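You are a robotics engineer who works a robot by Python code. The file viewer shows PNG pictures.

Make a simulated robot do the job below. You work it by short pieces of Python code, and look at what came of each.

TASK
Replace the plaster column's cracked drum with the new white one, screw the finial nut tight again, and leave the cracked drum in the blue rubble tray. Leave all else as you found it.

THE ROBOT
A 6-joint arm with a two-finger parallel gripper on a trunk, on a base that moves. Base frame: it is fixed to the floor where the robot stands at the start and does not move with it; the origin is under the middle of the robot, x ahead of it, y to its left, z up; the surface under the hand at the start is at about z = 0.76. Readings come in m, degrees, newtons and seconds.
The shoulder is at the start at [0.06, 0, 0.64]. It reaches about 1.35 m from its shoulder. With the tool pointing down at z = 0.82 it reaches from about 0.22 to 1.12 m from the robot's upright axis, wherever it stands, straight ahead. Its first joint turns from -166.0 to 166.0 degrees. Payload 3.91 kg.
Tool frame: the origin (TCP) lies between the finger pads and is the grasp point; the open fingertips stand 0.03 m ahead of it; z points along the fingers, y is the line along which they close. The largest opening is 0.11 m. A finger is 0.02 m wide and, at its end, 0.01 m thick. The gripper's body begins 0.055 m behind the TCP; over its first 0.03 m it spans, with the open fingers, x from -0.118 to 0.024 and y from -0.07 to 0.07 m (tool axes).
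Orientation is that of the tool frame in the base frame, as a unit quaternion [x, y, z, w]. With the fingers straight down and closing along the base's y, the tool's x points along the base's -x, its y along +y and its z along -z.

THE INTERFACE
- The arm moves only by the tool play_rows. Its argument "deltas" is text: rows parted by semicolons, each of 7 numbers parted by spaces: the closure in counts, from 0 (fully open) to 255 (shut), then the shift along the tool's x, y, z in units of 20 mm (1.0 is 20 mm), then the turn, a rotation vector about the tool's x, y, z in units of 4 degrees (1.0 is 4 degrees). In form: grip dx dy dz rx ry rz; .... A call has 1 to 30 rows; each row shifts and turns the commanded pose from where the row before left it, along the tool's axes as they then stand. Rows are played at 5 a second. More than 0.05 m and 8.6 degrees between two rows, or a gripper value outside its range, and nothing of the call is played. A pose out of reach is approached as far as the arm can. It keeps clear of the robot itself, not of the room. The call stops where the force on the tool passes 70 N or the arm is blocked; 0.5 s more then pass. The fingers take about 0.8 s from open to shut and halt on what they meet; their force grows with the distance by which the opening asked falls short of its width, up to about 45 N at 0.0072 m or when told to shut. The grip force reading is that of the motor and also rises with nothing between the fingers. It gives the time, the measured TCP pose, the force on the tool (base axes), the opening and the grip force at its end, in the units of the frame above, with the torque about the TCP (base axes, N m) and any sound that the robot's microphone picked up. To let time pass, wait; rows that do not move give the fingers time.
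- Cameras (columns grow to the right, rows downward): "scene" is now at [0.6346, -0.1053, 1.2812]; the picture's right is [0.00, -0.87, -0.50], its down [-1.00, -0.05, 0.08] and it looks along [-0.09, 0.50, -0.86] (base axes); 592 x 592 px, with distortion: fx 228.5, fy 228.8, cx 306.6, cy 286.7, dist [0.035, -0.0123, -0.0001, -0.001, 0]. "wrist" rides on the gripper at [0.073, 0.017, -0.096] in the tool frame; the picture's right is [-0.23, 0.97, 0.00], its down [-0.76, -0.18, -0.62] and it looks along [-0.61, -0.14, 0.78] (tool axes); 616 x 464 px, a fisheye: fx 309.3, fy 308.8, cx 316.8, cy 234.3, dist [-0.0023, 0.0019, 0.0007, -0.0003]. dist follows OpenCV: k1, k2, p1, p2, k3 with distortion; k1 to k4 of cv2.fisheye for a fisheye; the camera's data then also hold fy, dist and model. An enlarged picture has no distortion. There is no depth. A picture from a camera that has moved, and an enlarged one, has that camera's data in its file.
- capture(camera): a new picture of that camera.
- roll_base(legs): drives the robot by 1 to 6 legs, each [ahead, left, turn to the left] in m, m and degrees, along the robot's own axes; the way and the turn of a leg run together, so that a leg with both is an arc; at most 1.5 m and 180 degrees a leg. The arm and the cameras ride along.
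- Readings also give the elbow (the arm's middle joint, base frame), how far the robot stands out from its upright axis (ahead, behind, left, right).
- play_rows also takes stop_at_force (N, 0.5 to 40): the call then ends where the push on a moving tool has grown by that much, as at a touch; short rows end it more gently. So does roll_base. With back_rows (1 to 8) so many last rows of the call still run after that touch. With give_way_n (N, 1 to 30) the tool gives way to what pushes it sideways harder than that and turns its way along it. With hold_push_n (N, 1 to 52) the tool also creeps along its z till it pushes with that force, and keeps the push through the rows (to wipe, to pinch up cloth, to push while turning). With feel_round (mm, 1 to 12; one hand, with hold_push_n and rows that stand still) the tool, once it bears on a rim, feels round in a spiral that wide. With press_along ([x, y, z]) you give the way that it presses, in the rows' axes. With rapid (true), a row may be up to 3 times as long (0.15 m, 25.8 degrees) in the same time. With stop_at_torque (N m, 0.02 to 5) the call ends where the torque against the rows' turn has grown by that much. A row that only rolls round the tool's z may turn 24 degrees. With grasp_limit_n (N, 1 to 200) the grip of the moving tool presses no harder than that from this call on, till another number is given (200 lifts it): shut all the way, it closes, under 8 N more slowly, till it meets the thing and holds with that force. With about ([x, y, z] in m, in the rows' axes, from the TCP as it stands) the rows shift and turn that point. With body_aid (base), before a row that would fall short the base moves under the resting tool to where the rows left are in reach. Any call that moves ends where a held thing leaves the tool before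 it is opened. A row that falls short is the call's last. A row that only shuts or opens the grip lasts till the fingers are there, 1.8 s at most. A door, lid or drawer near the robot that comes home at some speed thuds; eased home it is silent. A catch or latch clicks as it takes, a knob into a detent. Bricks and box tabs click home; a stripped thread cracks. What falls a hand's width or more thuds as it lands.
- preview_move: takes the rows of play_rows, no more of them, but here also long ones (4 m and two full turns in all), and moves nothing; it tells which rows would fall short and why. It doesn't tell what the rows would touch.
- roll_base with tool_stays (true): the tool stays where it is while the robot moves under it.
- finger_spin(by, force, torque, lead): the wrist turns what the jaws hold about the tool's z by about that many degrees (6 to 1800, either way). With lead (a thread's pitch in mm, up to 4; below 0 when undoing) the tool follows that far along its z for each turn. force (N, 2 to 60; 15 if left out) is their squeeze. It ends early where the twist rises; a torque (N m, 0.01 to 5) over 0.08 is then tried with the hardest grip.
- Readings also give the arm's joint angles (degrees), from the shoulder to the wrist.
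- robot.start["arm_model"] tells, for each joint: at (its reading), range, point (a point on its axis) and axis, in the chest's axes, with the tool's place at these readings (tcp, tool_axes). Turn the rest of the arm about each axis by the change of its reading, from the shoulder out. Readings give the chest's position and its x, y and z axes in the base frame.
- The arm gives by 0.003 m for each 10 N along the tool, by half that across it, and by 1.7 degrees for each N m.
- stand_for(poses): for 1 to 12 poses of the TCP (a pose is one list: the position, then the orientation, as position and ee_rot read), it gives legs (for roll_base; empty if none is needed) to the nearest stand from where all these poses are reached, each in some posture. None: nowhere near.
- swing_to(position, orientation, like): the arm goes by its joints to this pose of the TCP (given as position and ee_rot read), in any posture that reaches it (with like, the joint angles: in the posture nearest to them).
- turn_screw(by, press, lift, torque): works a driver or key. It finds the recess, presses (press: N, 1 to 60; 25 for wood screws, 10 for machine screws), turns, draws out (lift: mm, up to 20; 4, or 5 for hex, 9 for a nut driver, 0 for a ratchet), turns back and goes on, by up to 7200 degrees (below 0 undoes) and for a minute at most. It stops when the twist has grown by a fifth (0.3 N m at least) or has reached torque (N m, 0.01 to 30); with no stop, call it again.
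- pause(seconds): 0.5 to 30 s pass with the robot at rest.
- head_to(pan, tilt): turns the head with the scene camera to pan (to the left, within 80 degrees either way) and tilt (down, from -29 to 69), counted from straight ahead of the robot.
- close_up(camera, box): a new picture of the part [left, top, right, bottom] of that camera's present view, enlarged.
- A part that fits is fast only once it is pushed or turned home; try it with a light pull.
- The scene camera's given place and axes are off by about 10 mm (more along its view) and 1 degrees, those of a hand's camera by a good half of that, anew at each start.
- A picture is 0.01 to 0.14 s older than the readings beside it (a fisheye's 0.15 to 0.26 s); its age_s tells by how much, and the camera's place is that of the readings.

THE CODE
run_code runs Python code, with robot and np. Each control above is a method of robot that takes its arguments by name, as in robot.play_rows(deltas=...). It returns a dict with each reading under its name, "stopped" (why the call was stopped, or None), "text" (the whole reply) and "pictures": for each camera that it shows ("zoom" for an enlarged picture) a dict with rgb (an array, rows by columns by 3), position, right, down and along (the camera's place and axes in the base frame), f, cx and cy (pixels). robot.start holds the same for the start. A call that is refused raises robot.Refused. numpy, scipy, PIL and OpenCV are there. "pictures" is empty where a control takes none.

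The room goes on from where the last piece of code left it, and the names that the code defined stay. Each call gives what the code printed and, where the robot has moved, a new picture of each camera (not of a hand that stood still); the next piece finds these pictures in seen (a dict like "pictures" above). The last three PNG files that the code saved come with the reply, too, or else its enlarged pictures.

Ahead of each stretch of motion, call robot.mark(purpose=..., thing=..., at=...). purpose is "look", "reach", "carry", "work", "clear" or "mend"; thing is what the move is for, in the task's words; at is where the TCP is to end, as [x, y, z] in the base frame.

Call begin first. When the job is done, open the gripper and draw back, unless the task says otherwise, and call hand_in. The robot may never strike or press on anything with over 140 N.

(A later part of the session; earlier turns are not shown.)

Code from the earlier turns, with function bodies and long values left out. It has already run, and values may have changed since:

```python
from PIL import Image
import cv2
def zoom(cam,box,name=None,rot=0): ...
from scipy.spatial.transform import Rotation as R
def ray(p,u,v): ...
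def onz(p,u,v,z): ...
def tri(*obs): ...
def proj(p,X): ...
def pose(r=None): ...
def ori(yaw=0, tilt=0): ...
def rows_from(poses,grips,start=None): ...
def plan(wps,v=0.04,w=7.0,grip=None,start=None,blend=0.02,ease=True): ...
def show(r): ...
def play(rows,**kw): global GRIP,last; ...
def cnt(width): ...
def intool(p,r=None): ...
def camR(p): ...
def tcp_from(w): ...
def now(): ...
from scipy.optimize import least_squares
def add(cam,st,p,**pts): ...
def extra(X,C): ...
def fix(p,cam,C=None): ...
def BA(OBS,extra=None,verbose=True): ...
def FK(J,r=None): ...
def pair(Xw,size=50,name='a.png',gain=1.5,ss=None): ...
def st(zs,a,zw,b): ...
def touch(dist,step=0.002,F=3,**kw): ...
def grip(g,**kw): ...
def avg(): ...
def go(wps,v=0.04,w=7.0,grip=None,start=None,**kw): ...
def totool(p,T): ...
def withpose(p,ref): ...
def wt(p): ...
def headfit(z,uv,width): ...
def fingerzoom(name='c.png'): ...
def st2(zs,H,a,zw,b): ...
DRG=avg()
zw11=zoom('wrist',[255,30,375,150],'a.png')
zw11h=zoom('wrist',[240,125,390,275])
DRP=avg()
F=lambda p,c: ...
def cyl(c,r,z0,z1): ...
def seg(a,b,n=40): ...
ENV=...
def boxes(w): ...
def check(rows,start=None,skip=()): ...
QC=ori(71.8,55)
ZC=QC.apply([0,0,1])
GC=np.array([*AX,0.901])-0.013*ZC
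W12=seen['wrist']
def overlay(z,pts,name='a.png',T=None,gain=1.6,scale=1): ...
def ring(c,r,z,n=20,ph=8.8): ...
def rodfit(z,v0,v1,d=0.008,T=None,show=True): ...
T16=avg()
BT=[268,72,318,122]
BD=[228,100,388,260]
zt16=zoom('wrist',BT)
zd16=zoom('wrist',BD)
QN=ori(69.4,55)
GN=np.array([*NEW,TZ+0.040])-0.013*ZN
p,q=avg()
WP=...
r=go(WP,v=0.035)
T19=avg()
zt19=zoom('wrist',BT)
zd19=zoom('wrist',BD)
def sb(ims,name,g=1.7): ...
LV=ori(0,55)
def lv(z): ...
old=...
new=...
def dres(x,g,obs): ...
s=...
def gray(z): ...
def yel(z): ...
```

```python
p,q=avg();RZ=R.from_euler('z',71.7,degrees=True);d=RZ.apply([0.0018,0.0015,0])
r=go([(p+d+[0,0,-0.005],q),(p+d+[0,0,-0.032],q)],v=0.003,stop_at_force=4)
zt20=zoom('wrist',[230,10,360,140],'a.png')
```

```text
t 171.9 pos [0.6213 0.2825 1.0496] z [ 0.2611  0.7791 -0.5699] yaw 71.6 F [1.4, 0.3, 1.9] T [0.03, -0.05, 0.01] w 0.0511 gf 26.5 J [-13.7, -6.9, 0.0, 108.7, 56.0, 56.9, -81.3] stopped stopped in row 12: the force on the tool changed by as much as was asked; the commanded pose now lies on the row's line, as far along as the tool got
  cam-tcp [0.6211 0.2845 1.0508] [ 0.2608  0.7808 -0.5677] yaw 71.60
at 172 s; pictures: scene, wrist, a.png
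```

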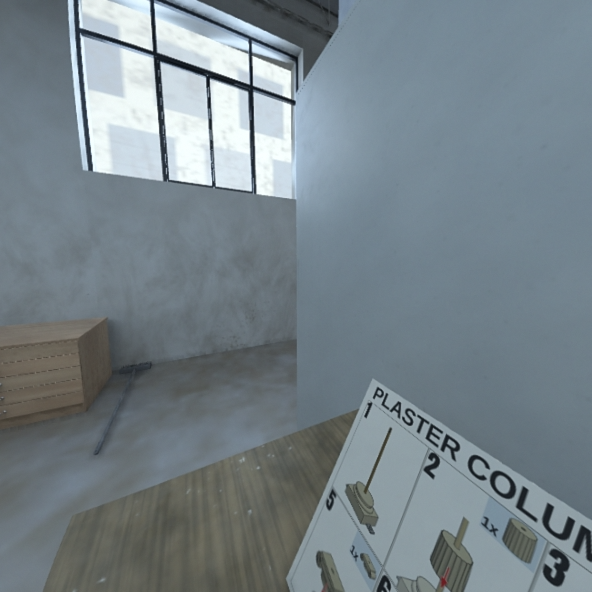

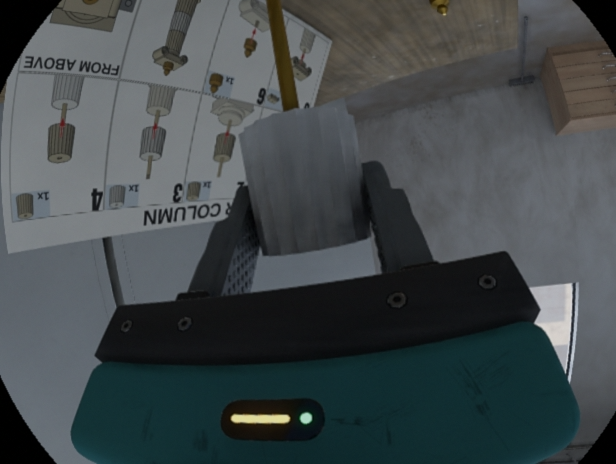

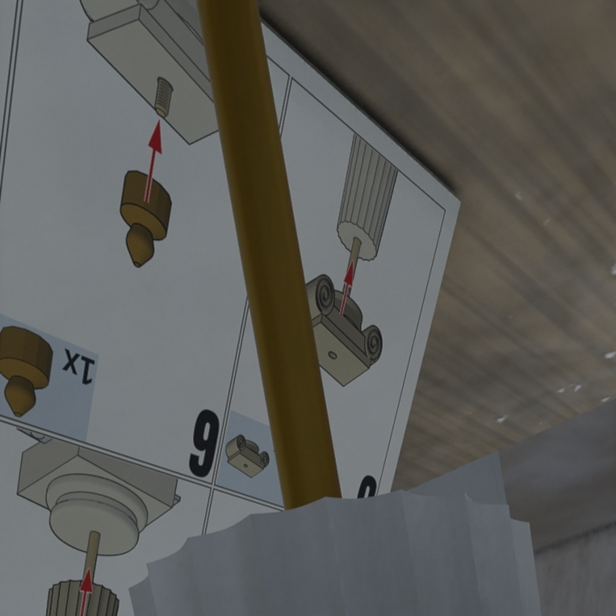

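```python
p,q=avg();d=np.array([0.0006,0,0])
r=go([(p+d+[0,0,-0.001],q),(p+d+[0,0,-0.132],q)],v=0.005,stop_at_force=9)
```

```text
t 173.1 pos [0.6213 0.2827 1.0493] z [ 0.2626  0.7765 -0.5727] yaw 71.4 F [-0.8, -0.4, 0.8] T [-0.04, 0.01, -0.02] w 0.0507 gf 26.3 J [-13.8, -6.9, 0.0, 108.6, 55.8, 56.9, -81.1] stopped stopped in row 3: the force on the tool changed by as much as was asked; the commanded pose now lies on the row's line, as far along as the tool got
  cam-tcp [0.6221 0.2847 1.0494] [ 0.2619  0.7795 -0.569 ] yaw 71.53
at 173 s; pictures: scene, wrist
```

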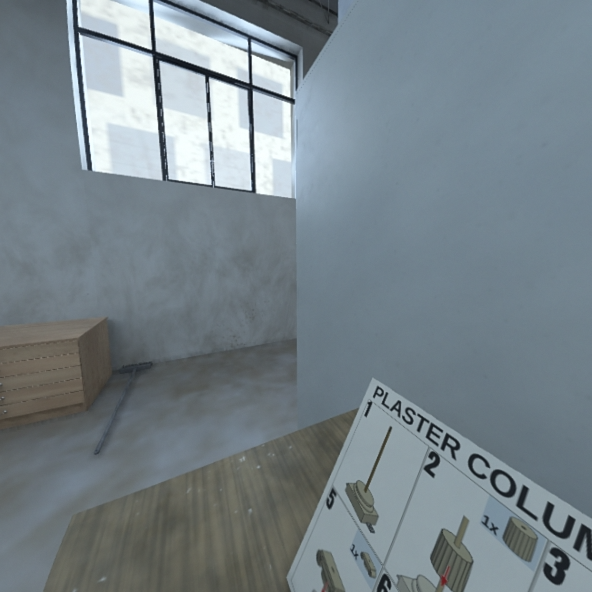

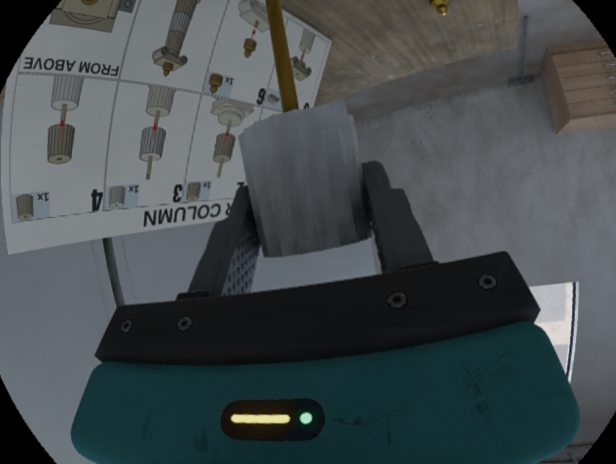

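```python
zt21=zoom('wrist',BT);zd21=zoom('wrist',BD);zr21=zoom('wrist',[250,20,320,90]);W21=robot.capture(camera='wrist')['pictures']['wrist']
sb([zt21,zd21],'a.png');sb([zr21],'b.png')
def rodedges(z,vs,u0,u1,d=0.0075):
    b=z['rgb'][...,2].astype(float);y=yel(z);f=lv(z);A=[[],[]]
    for v in vs:
        idx=np.where(y[v,u0:u1]>0.25)[0]+u0
        if len(idx)<8: continue
        row=b[v-1:v+2].mean(0)
        for k,(i,sg) in enumerate(((idx[0],-1),(idx[-1],1))):
            g=np.array([row[i+sg*(j+1)]-row[i+sg*(j-1)] for j in range(-3,8)]);j=np.argmax(g[1:-1])+1
            off=0.5*(g[j-1]-g[j+1])/(g[j-1]-2*g[j]+g[j+1]-1e-9);u=i+sg*(j-3+off)
            dd=ray(f,u,v)[1];A[k].append(np.arctan2(dd[1],dd[0]))
    A=np.array(A);w=np.median(np.abs(A[0]-A[1]));m=np.median(A.mean(0));dist=d/2/np.sin(w/2)
    c=f['position'][:2]+dist*np.array([np.cos(m),np.sin(m)]);print(A.shape[1],'rod at',c,'az',np.degrees(m));return c
rodedges(zt16,range(5,170,2),150,420);rodedges(zt19,range(5,120,2),150,420);rodedges(zt21,range(5,400,2),120,420);rodedges(zr21,range(5,600,2),150,450)
```

```text
83 rod at [0.0057 0.0013] az -7.753107109734324
58 rod at [0.0043 0.0024] az -7.366135382118819
198 rod at [ 0.0032 -0.    ] az -8.477765845560464
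298 rod at [0.003  0.0001] az -8.461406677855964
at 173 s; pictures: a.png, b.png
```

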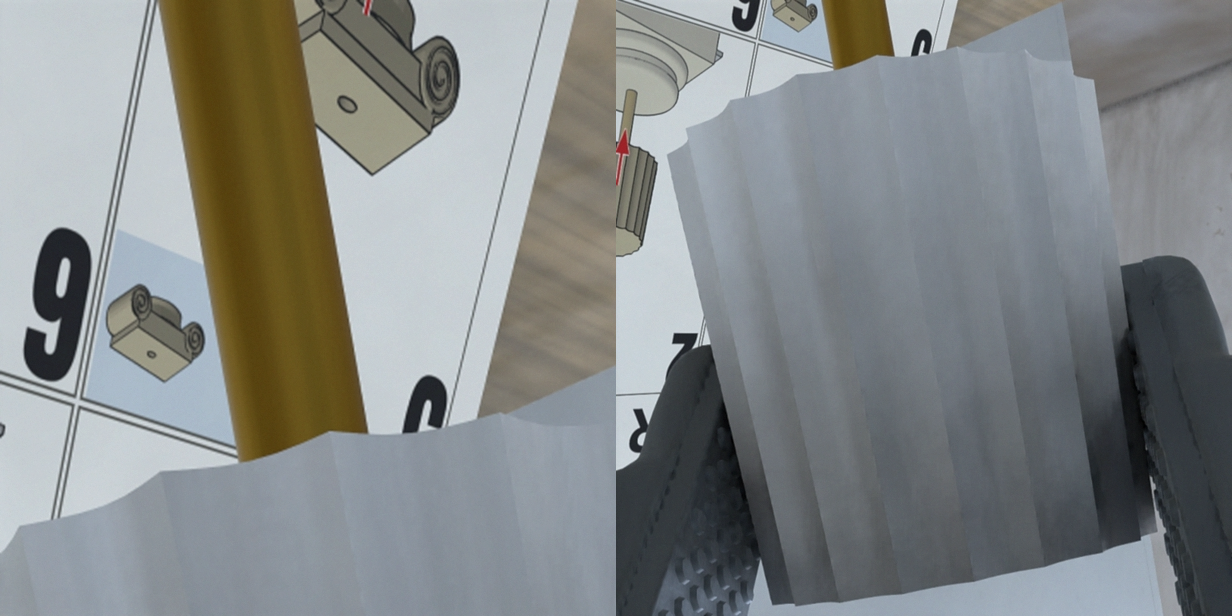

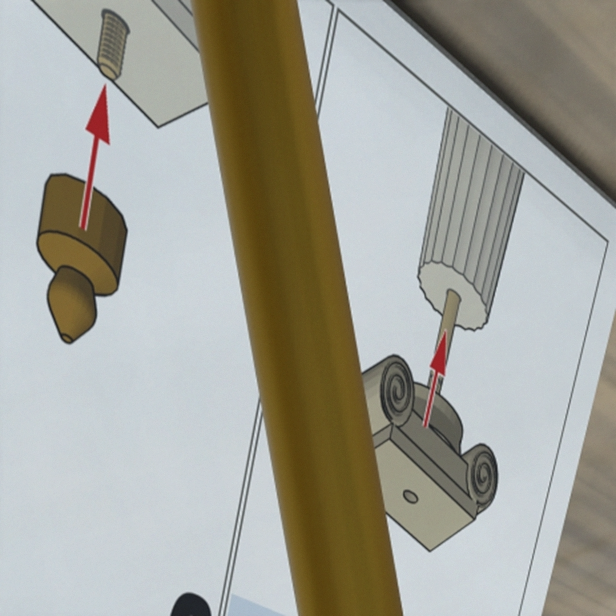

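```python
p,q=avg()
r=go([(p+RZ.apply([0,-0.0006,0.0012]),q)])
zt22=zoom('wrist',BT);rodedges(zt22,range(5,400,2),120,420,d=0.00785)
new2=[(zd21,0,i,(u-616,v)) for i,(u,v) in enumerate([(667,155),(687,128),(731,100),(797,75),(877,55),(958,47),(1026,50),(1072,61),(1095,80)])]+[(zt21,0,i,uv) for i,uv in zip([2,3,4,5],[(21,526),(160,472),(330,431),(499,413)])]+[(zd21,1,i,(u-616,v)) for i,(u,v) in enumerate([(771,605),(796,606),(839,602),(902,594),(975,582),(1045,567),(1103,553),(1141,541),(1157,532)])]
g=s.x[12:];s2=least_squares(lambda x:np.array(dres(x,g,new2)),s.x[6:12],x_scale=0.01);print(s2.x[:3],np.degrees(s2.x[3:]))
o=lv(zt22)['position'];print(o,np.degrees(np.arctan2(s2.x[1]-o[1],s2.x[0]-o[0])))
```

```text
t 173.5 pos [0.623  0.2858 1.0496] z [ 0.2626  0.7765 -0.5727] yaw 71.4 F [0.0, -0.3, -2.3] T [-0.02, 0.01, 0.05] w 0.0507 gf 26.1 J [-13.8, -6.8, 0.0, 108.5, 55.8, 56.9, -81.1] stopped None
  cam-tcp [0.6225 0.2855 1.0496] [ 0.26    0.7791 -0.5704] yaw 71.60
198 rod at [ 0.0093 -0.0008] az -8.445409109181158
[ 0.009  -0.     -0.0446] [-0.5772  0.3215 -0.6429]
[-0.1272  0.0194 -0.0011] -8.132740199371051
at 173 s; pictures: scene, wrist, 267_zoom.png
```

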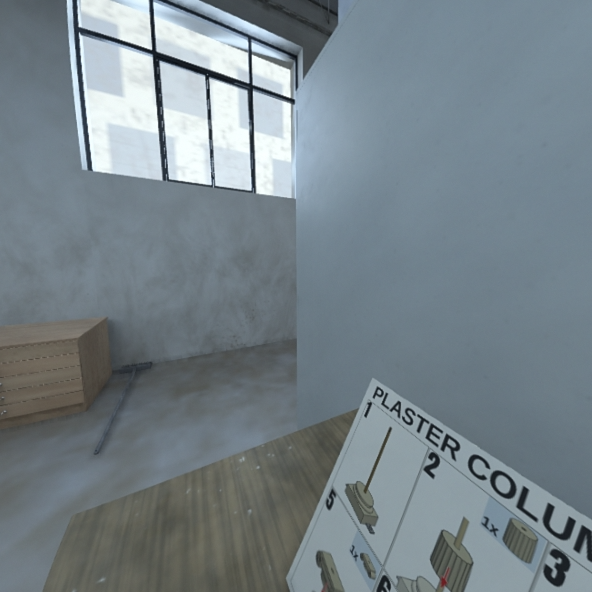

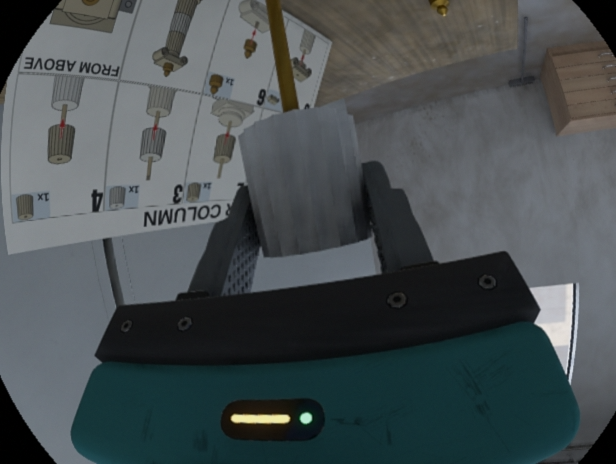

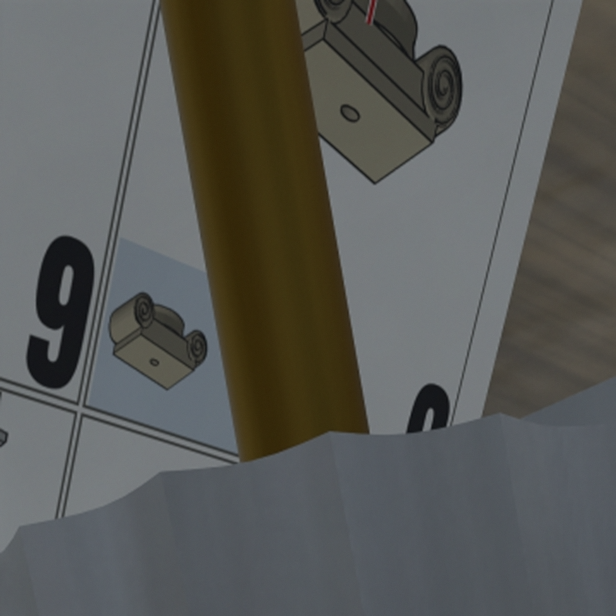

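```python
p,q=avg()
r=go([(p+RZ.apply([0,-0.0008,0.0005]),q)])
zt22=zoom('wrist',BT);c=rodedges(zt22,range(5,400,2),120,420,d=0.00785)
if abs(c[1]-(-0.0)+(c[0]-0.009)*0.143)<0.0004:
    p,q=avg();r=go([(p+[0,0,-0.132],q)],v=0.005,stop_at_force=7)
```

```text
t 174.0 pos [0.6225 0.2839 1.0497] z [ 0.259   0.7776 -0.5729] yaw 71.6 F [-1.8, -1.1, -1.8] T [-0.04, 0.09, -0.01] w 0.0507 gf 26.3 J [-13.7, -6.7, 0.0, 108.4, 55.8, 57.0, -81.0] stopped None
  cam-tcp [0.6229 0.2837 1.0518] [ 0.259   0.7793 -0.5706] yaw 71.64
198 rod at [ 0.0085 -0.0001] az -8.188403645197182
t 175.1 pos [0.6223 0.2842 1.0494] z [ 0.2587  0.7787 -0.5716] yaw 71.6 F [0.2, 0.1, 2.2] T [0.07, -0.02, -0.02] w 0.0507 gf 26.1 J [-13.7, -6.7, 0.0, 108.5, 55.9, 57.1, -81.1] stopped stopped in row 3: the force on the tool changed by as much as was asked; the commanded pose now lies on the row's line, as far along as the tool got
  cam-tcp [0.6232 0.2843 1.0517] [ 0.2597  0.7801 -0.5692] yaw 71.58
at 175 s; pictures: scene, wrist, 273_zoom.png
```

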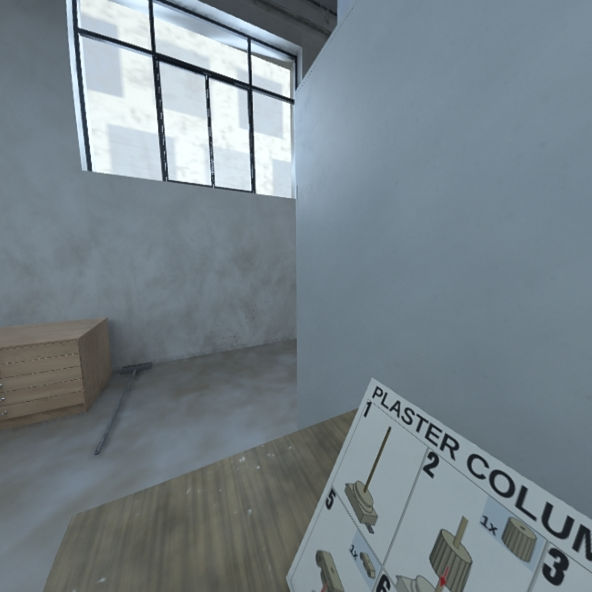

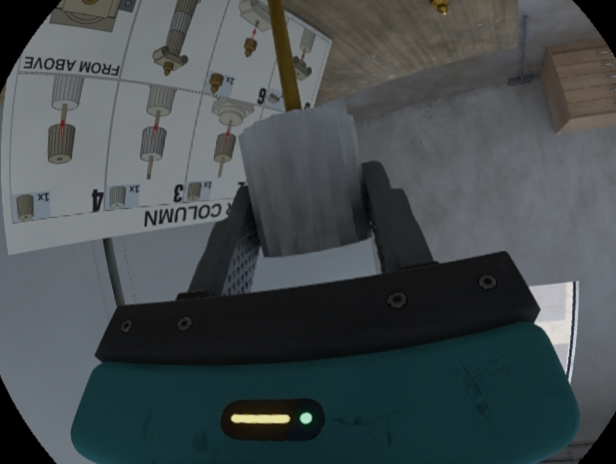

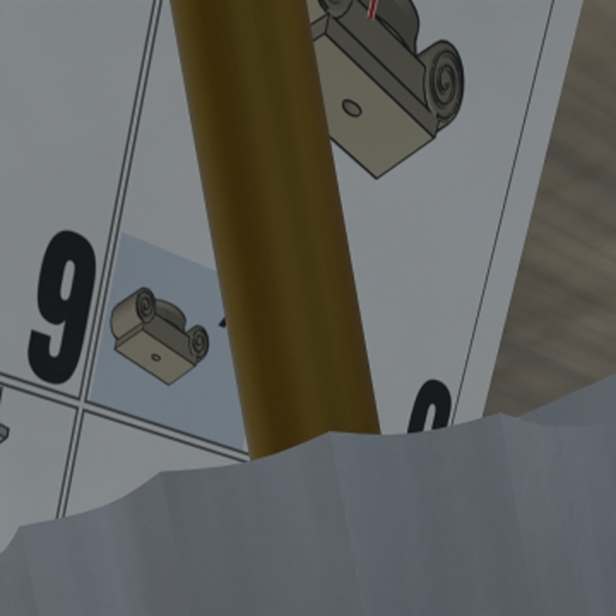

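```python
p,q=avg();dn=q.inv().apply([0,0,-1])
robot.mark(purpose='work',thing='new white drum',at=list(GC))
r=play('; '.join(['255 0 0 0 0 0 0']*5),hold_push_n=6,feel_round=2,press_along=[float(x) for x in dn]);print(r['text']);print(now()[0])
zt23=zoom('wrist',BT);c=rodedges(zt23,range(5,400,2),120,420,d=0.00785)
```

```text
t 186.5 pos [0.6224 0.2835 0.9941] z [ 0.2546  0.7615 -0.5961] yaw 71.6 F [0.1, 0.1, -1.0] T [-0.03, 0.03, 0.01] w 0.0507 gf 26.0 J [-14.1, -5.8, 0.0, 112.8, 56.9, 54.0, -85.3] stopped None
t: 186.5
position: [0.6224, 0.2835, 0.9941]
ee_rot: [-0.523, 0.724, 0.262, 0.365]
force: [0.1, 0.1, -1.0]
mean force: [-0.05, 0.55, 1.0]
wrist_torque: [-0.03, 0.03, 0.01]
grip_width: 0.0507
grip_force: 26.0
joint angles: [-14.1, -5.8, 0.0, 112.8, 56.9, 54.0, -85.3]
elbow: [0.0437, -0.0034, 1.2333]
joints allow a turn about the tool's z of: [250.0, -80.0]
the tool went since the first touch: [-0.0005, 0.0005, -0.0545]
robot x, y, heading: [-0.0004, 0.0006, 0.2]
stands out: [0.667, 0.305, 0.33, 0.305]
chest position: [0.0618, 0.0008, 0.6398]
chest axes: [[1.0, 0.0, -0.0026], [0.0, 1.0, -0.0005], [0.0026, 0.0005, 1.0]]
head pan, tilt: [-0.1, -28.7]
[0.6222 0.2852 0.9959]
198 rod at [0.0112 0.0002] az -7.8945553389123955
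at 187 s; pictures: scene, wrist, 282_zoom.png
```

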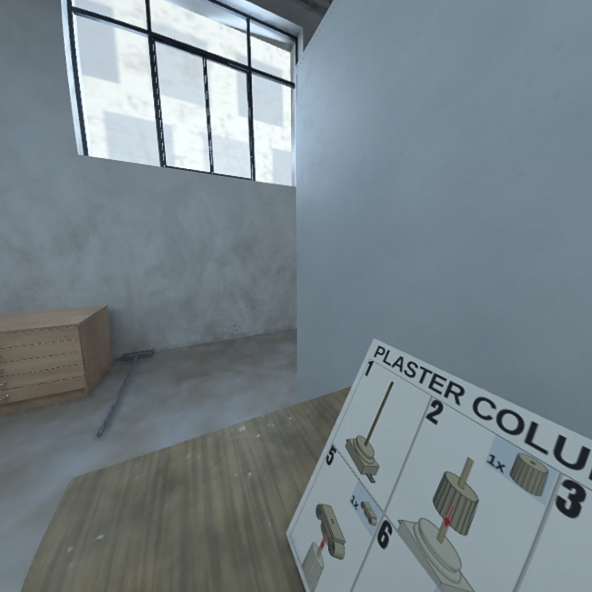

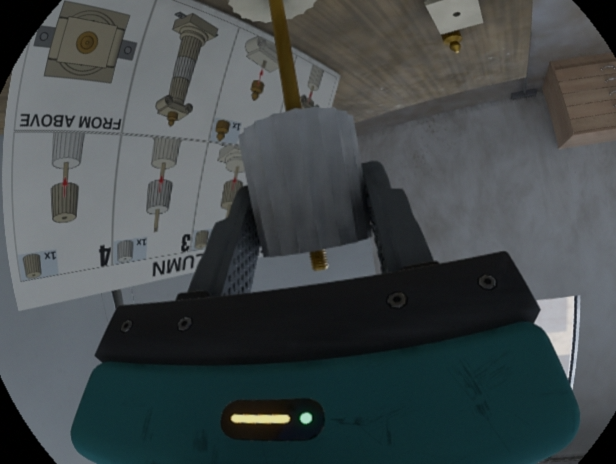

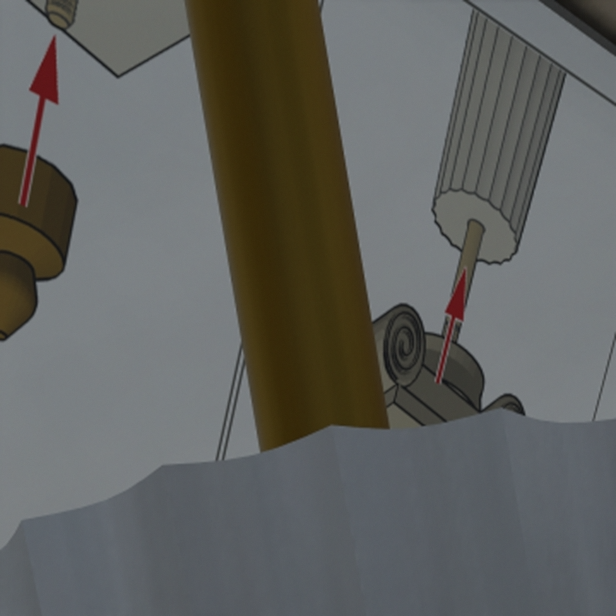

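```python
robot.mark(purpose='carry',thing='new white drum',at=list(GC))
p,q=avg();d=q.inv().apply([0,0,-1])/0.02
rows=['255 %.4f %.4f %.4f 0 0 0'%tuple(d*s_) for s_ in [0.005]*16+[0.002]*9]
r=play('; '.join(rows),stop_at_force=7);print(now()[0])
zoom('wrist',[200,20,430,290],'a.png');
```

```text
t 191.5 pos [0.621  0.2835 0.9062] z [ 0.2551  0.7642 -0.5924] yaw 71.5 F [1.3, -2.5, 1.1] T [0.08, 0.02, 0.03] w 0.0507 gf 26.3 J [-14.0, -3.2, 0.0, 119.8, 63.7, 49.4, -95.9] stopped stopped in row 22: the force on the tool changed by as much as was asked; the commanded pose now lies on the row's line, as far along as the tool got
[0.6222 0.2844 0.9091]
at 192 s; pictures: scene, wrist, a.png
```

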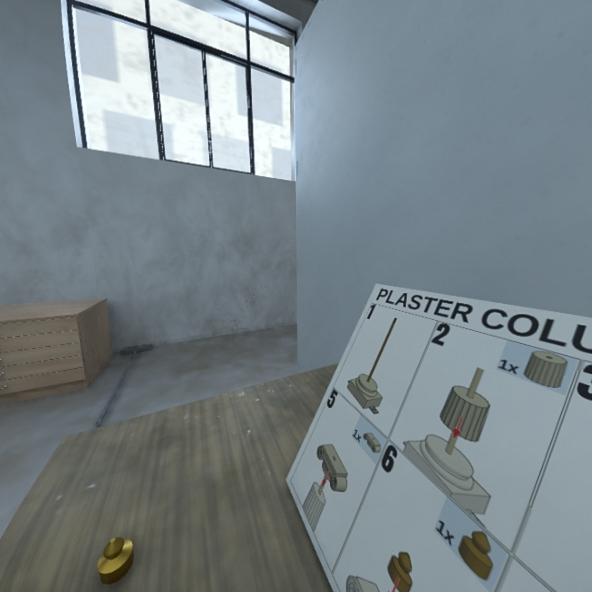

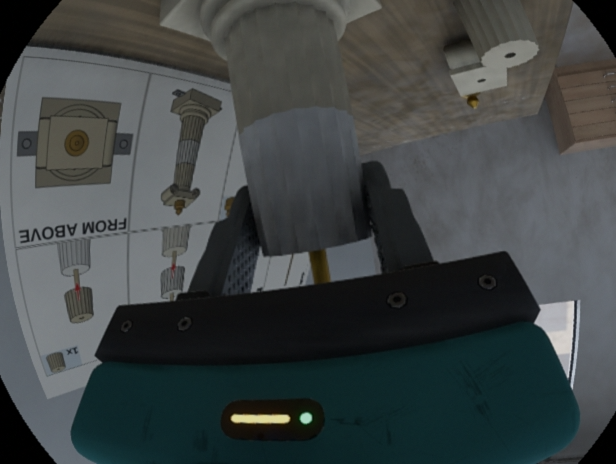

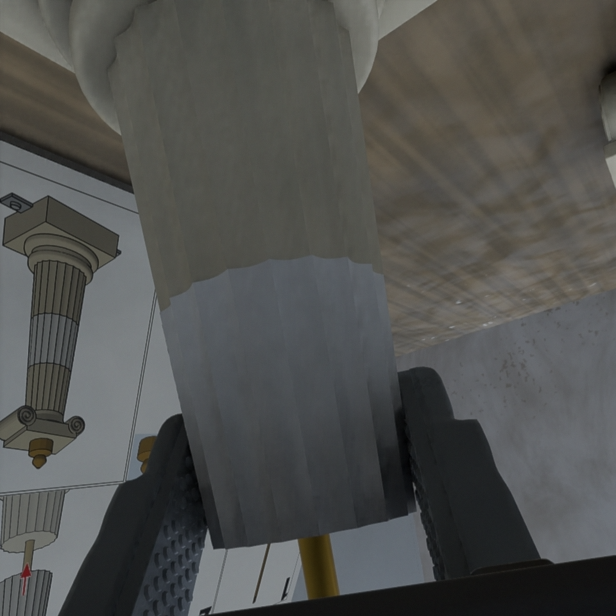

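```python
robot.mark(purpose='clear',thing='new white drum',at=list(GC-0.075*ZC))
grip(cnt(0.075))
robot.mark(purpose='reach',thing='top drum',at=list(DRP[0]))
del ENV['new']
WP=[(GC-0.075*ZC,QC),([0.545,0.195,0.97],ori(77,46)),([0.485,0.27,0.96],ori(92,22)),(DRP[0]+[0,0,0.075],ori(105)),(DRP[0]+[0,0,0.03],ori(105))]
check(plan(WP,v=0.035,w=6,start=avg())[0])
r=go(WP,v=0.035,w=6,grip=cnt(0.07))
r=robot.head_to(pan=15,tilt=28);last=r;print(r['head pan, tilt'],r['stopped'])
z=zoom('wrist',[235,90,385,240]);overlay(z,ring(DRP[0],0.0222,0.814,ph=6)+ring(DRP[0],0.0045,0.814),scale=2)
```

```text
t 192.1 pos [0.6223 0.2854 0.9075] z [ 0.2522  0.7641 -0.5937] yaw 71.6 F [-1.0, -0.1, -0.7] T [0.0, 0.04, 0.02] w 0.0749 gf 0.1 J [-14.1, -3.2, 0.0, 119.8, 63.7, 49.3, -95.8] stopped None
16 rows {('rod', 'f1'): 0.034, ('rod', 'f2'): 0.033, ('rod', 'body'): 0.035, ('rod', 'head'): 0.021, ('rod', 'neck'): 0.025, ('col', 'f1'): 0.01, ('col', 'f2'): 0.009, ('col', 'body'): 0.04, ('top', 'f1'): 0.013, ('top', 'f2'): 0.012}
t 195.9 pos [0.4978 0.3718 0.8441] z [ 0.0028  0.0004 -1.    ] yaw 105.0 F [-0.5, 0.3, -0.7] T [0.03, 0.0, 0.03] w 0.072 gf 0.1 J [-40.6, 0.6, 0.0, 113.5, -0.2, 65.8, -64.3] stopped None
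  cam-tcp [0.4972 0.3736 0.8463] [ 0.0022  0.0019 -1.    ] yaw 105.01
[15.1, 28.1] None
at 198 s; pictures: scene, wrist, a.png
```

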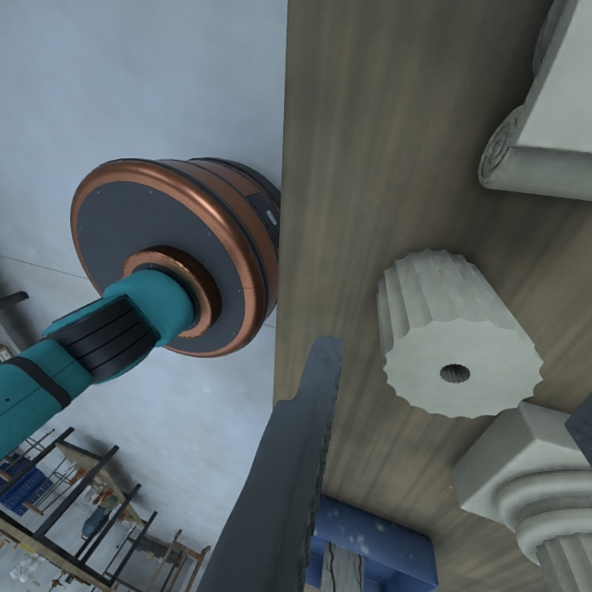

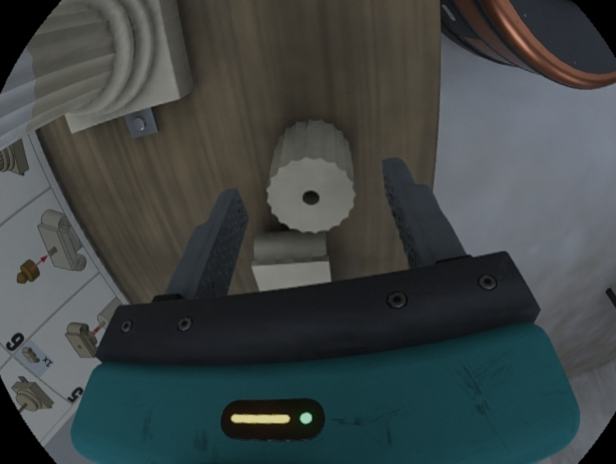

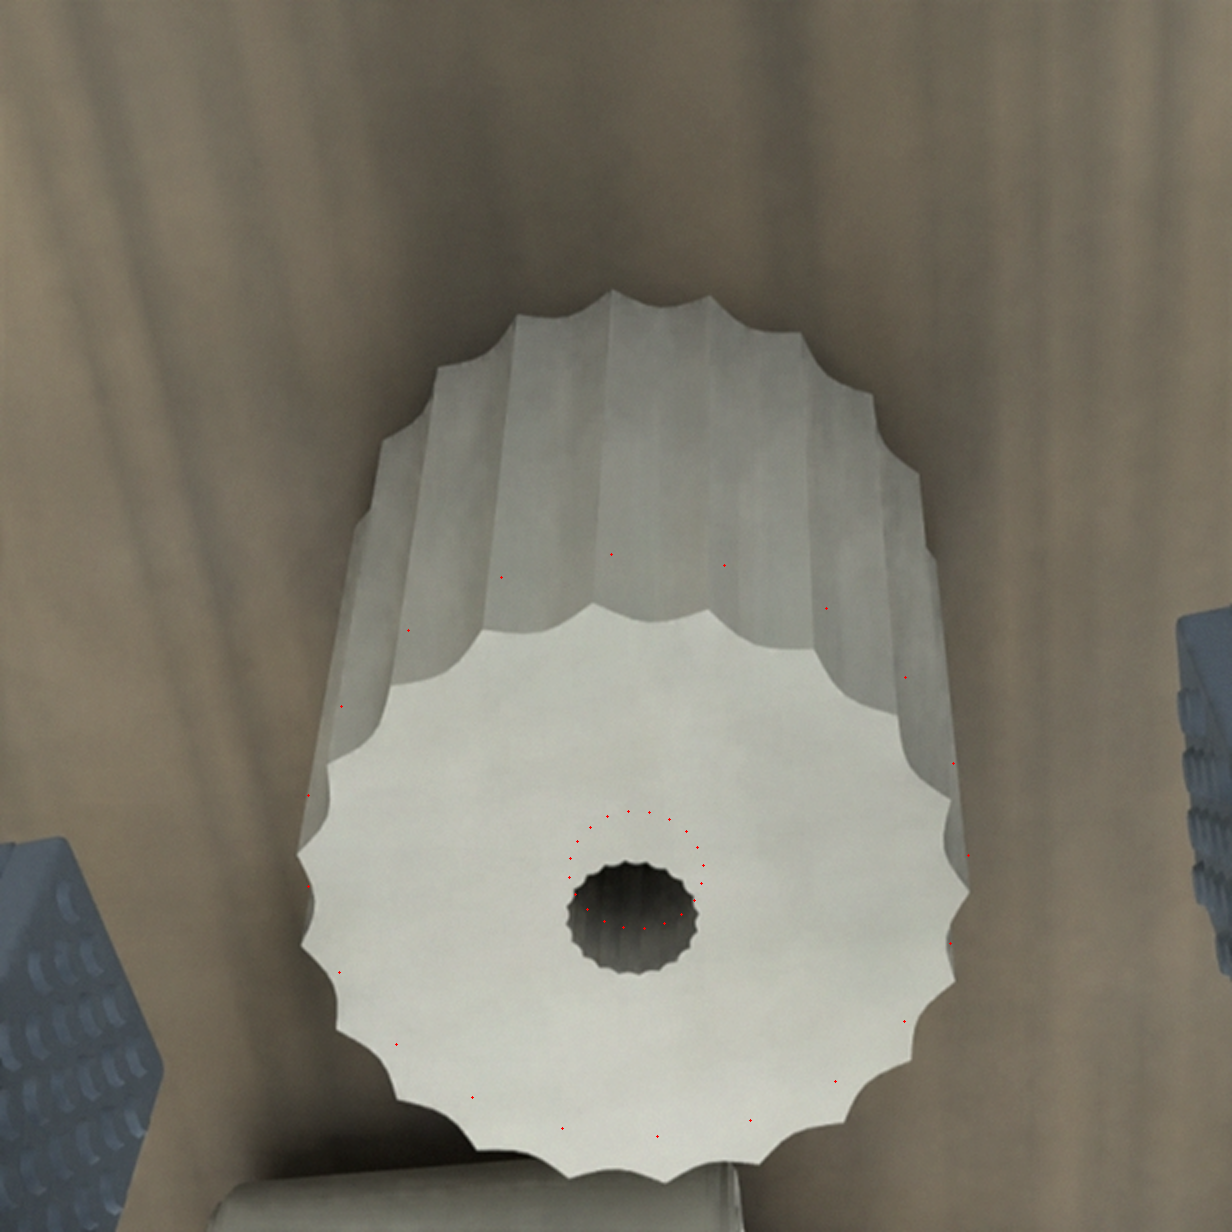

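```python
z24=z
top=[(297,855),(327,765),(391,686),(483,630),(594,603),(709,610),(814,649),(898,715),(951,800),(969,892),(954,981),(910,1060),(843,1123),(759,1165),(665,1183),(569,1178),(476,1150),(397,1099),(336,1030),(301,945)]
bot=[(383,441),(438,368),(518,315),(612,289),(711,295),(801,332),(872,394),(918,473)]
def tres(x,z,top,bot,rt=None):
    out=[];Rr=R.from_rotvec(x[3:6])
    for lst,r_,h in ((top,0.0225,0),(bot,x[6],x[7])):
        for i,uv in lst:
            a=np.radians(-63+18*i);out+=list(proj(wt(z),x[:3]+Rr.apply([r_*np.cos(a),r_*np.sin(a),h]))-np.array(uv)/2)
    return np.array(out+[(x[6]-0.0248)/0.0003,(x[7]-0.0541)/0.0005])
s3=least_squares(lambda x:tres(x,z24,list(enumerate(top)),list(enumerate(bot,1))),[0,0,0.03,0,0,0,0.0248,0.054],x_scale=0.01);print(s3.x,s3.fun.std())
print(onz(wt(W12),311,227,0.002),onz(wt(W12),311,227,0.0),onz(wt(z24),316.5,459,0.032),avg()[0])
Image.fromarray(cv2.resize(np.clip(zw11h['rgb']*1.6,0,255).astype(np.uint8),None,fx=2,fy=2,interpolation=cv2.INTER_CUBIC)).save('a.png')
```

```text
[-0.0036 -0.0009  0.0287 -0.0011  0.0029 -0.0372  0.0248  0.0543] 0.26497356183731596
[-0.0019 -0.0001  0.002 ] [-0.0004  0.0003  0.    ] [-0.0055 -0.0014  0.032 ] [0.497  0.3723 0.8449]
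at 198 s; pictures: a.png
```

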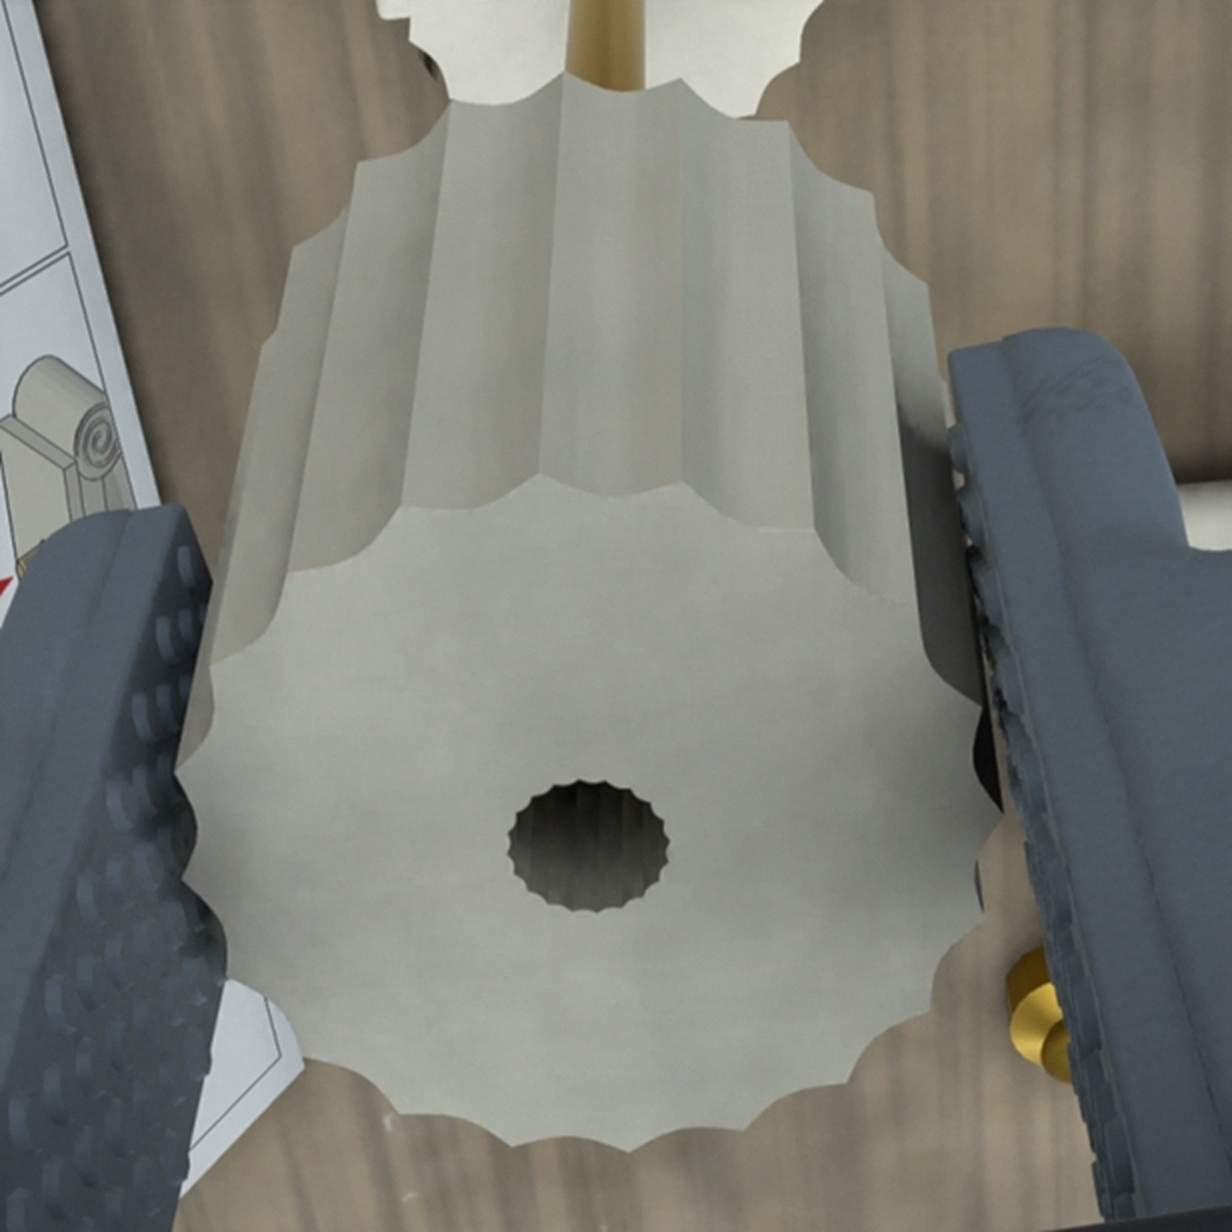

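```python
top0=[(0,(173,772)),(1,(210,666)),(2,(289,572)),(3,(403,505)),(4,(539,473)),(5,(682,481)),(6,(813,528)),(8,(981,708)),(9,(1002,814)),(10,(984,919)),(11,(930,1012)),(12,(846,1082)),(13,(743,1130)),(14,(628,1151)),(15,(511,1146)),(16,(399,1114)),(17,(302,1057)),(18,(227,977)),(19,(181,878))]
bot0=list(enumerate([(293,248),(358,163),(451,100),(563,71),(681,78),(788,121),(872,192),(927,285)],1))
s4=least_squares(lambda x:tres(x,zw11h,top0,bot0),[0,0,0.0,0,0,0,0.0248,0.054],x_scale=0.01);print(s4.x,s4.fun.std())
d=s3.x[:3]-s4.x[:3];print(d)
p,q=avg()
r=go([(p+q.apply(d),q)],v=0.015,grip=cnt(0.06))
r=grip(255,grasp_limit_n=25)
zw25=zoom('wrist',[240,125,390,275]);sb([zw11h,zw25],'a.png')
```

```text
[-0.001   0.0002  0.0008  0.0044 -0.0208 -0.0393  0.0249  0.0543] 0.3649357704315784
[-0.0026 -0.0012  0.0279]
t 198.6 pos [0.4959 0.3746 0.8172] z [ 0.0016 -0.0012 -1.    ] yaw 105.0 F [-0.5, 0.1, 0.1] T [0.01, 0.04, -0.03] w 0.0605 gf 0.1 J [-40.8, 1.6, 0.0, 115.2, -0.2, 63.0, -64.1] stopped None
  cam-tcp [0.4959 0.3752 0.8182] [-0.0018  0.0011 -1.    ] yaw 105.01
t 199.8 pos [0.4959 0.3744 0.8167] z [-0.0008 -0.0044 -1.    ] yaw 105.1 F [0.2, -0.4, 1.1] T [0.02, -0.01, 0.02] w 0.0467 gf 21.7 J [-40.7, 1.7, 0.0, 115.2, -0.2, 63.1, -64.1] stopped None
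at 200 s; pictures: scene, wrist, a.png
```

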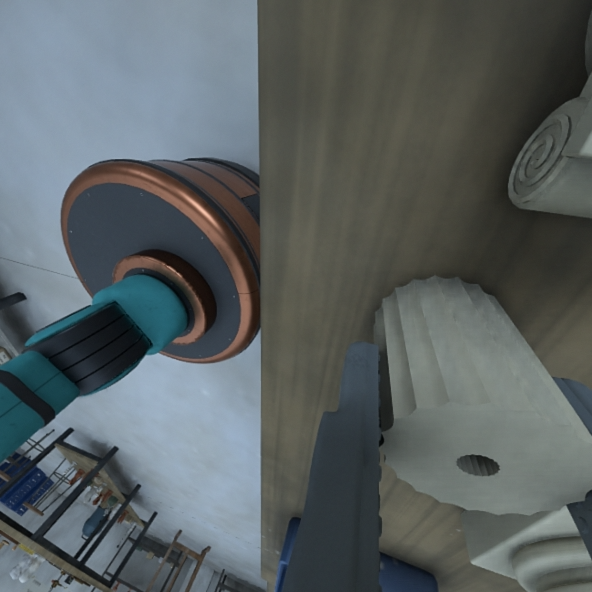

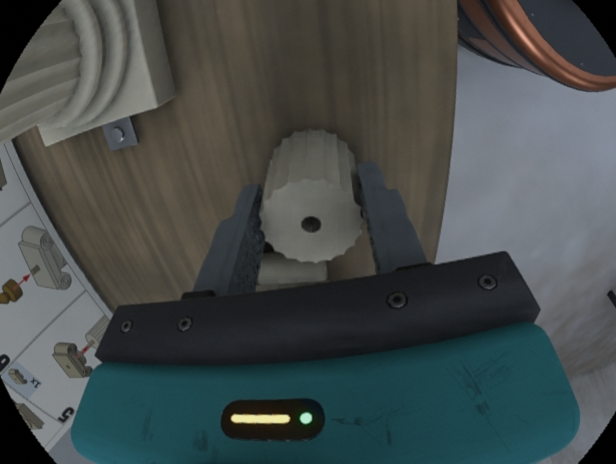

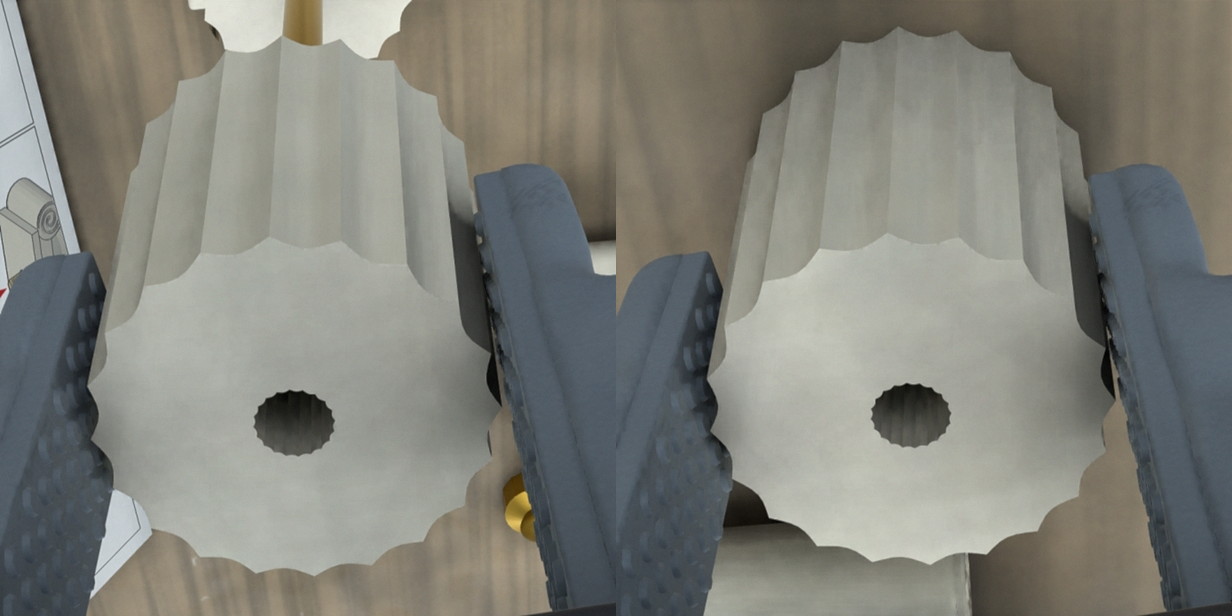

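```python
robot.mark(purpose='carry',thing='top drum',at=list(DRG[0]))
p,q=avg()
r=go([(p+[0,0,0.17],q),([0.55,0.34,1.095],ori(105)),([0.6251,0.291,1.10],ori(105)),([0.6251,0.291,1.088],ori(105))],v=0.035)
zw26=zoom('wrist',[255,30,375,150]);zw26h=zoom('wrist',[240,125,390,275]);zs26=zoom('scene',[350,190,510,350])
def big(z,name,g=1.6): Image.fromarray(cv2.resize(np.clip(z['rgb']*g,0,255).astype(np.uint8),None,fx=2,fy=2,interpolation=cv2.INTER_CUBIC)).save(name)
sb([zw11,zw26],'a.png');big(zw26h,'b.png');big(zs26,'c.png',1.2)
```

```text
t 203.0 pos [0.6252 0.2912 1.0877] z [ 0.0072 -0.0005 -1.    ] yaw 105.1 F [0.1, 0.1, -0.9] T [-0.01, -0.03, 0.01] w 0.0467 gf 21.9 J [-27.3, 3.8, 0.0, 84.0, -0.2, 91.7, -77.7] stopped None
  cam-tcp [0.6256 0.2916 1.0893] [ 0.0038  0.0035 -1.    ] yaw 104.90
at 203 s; pictures: scene, wrist, a.png, b.png, c.png
```

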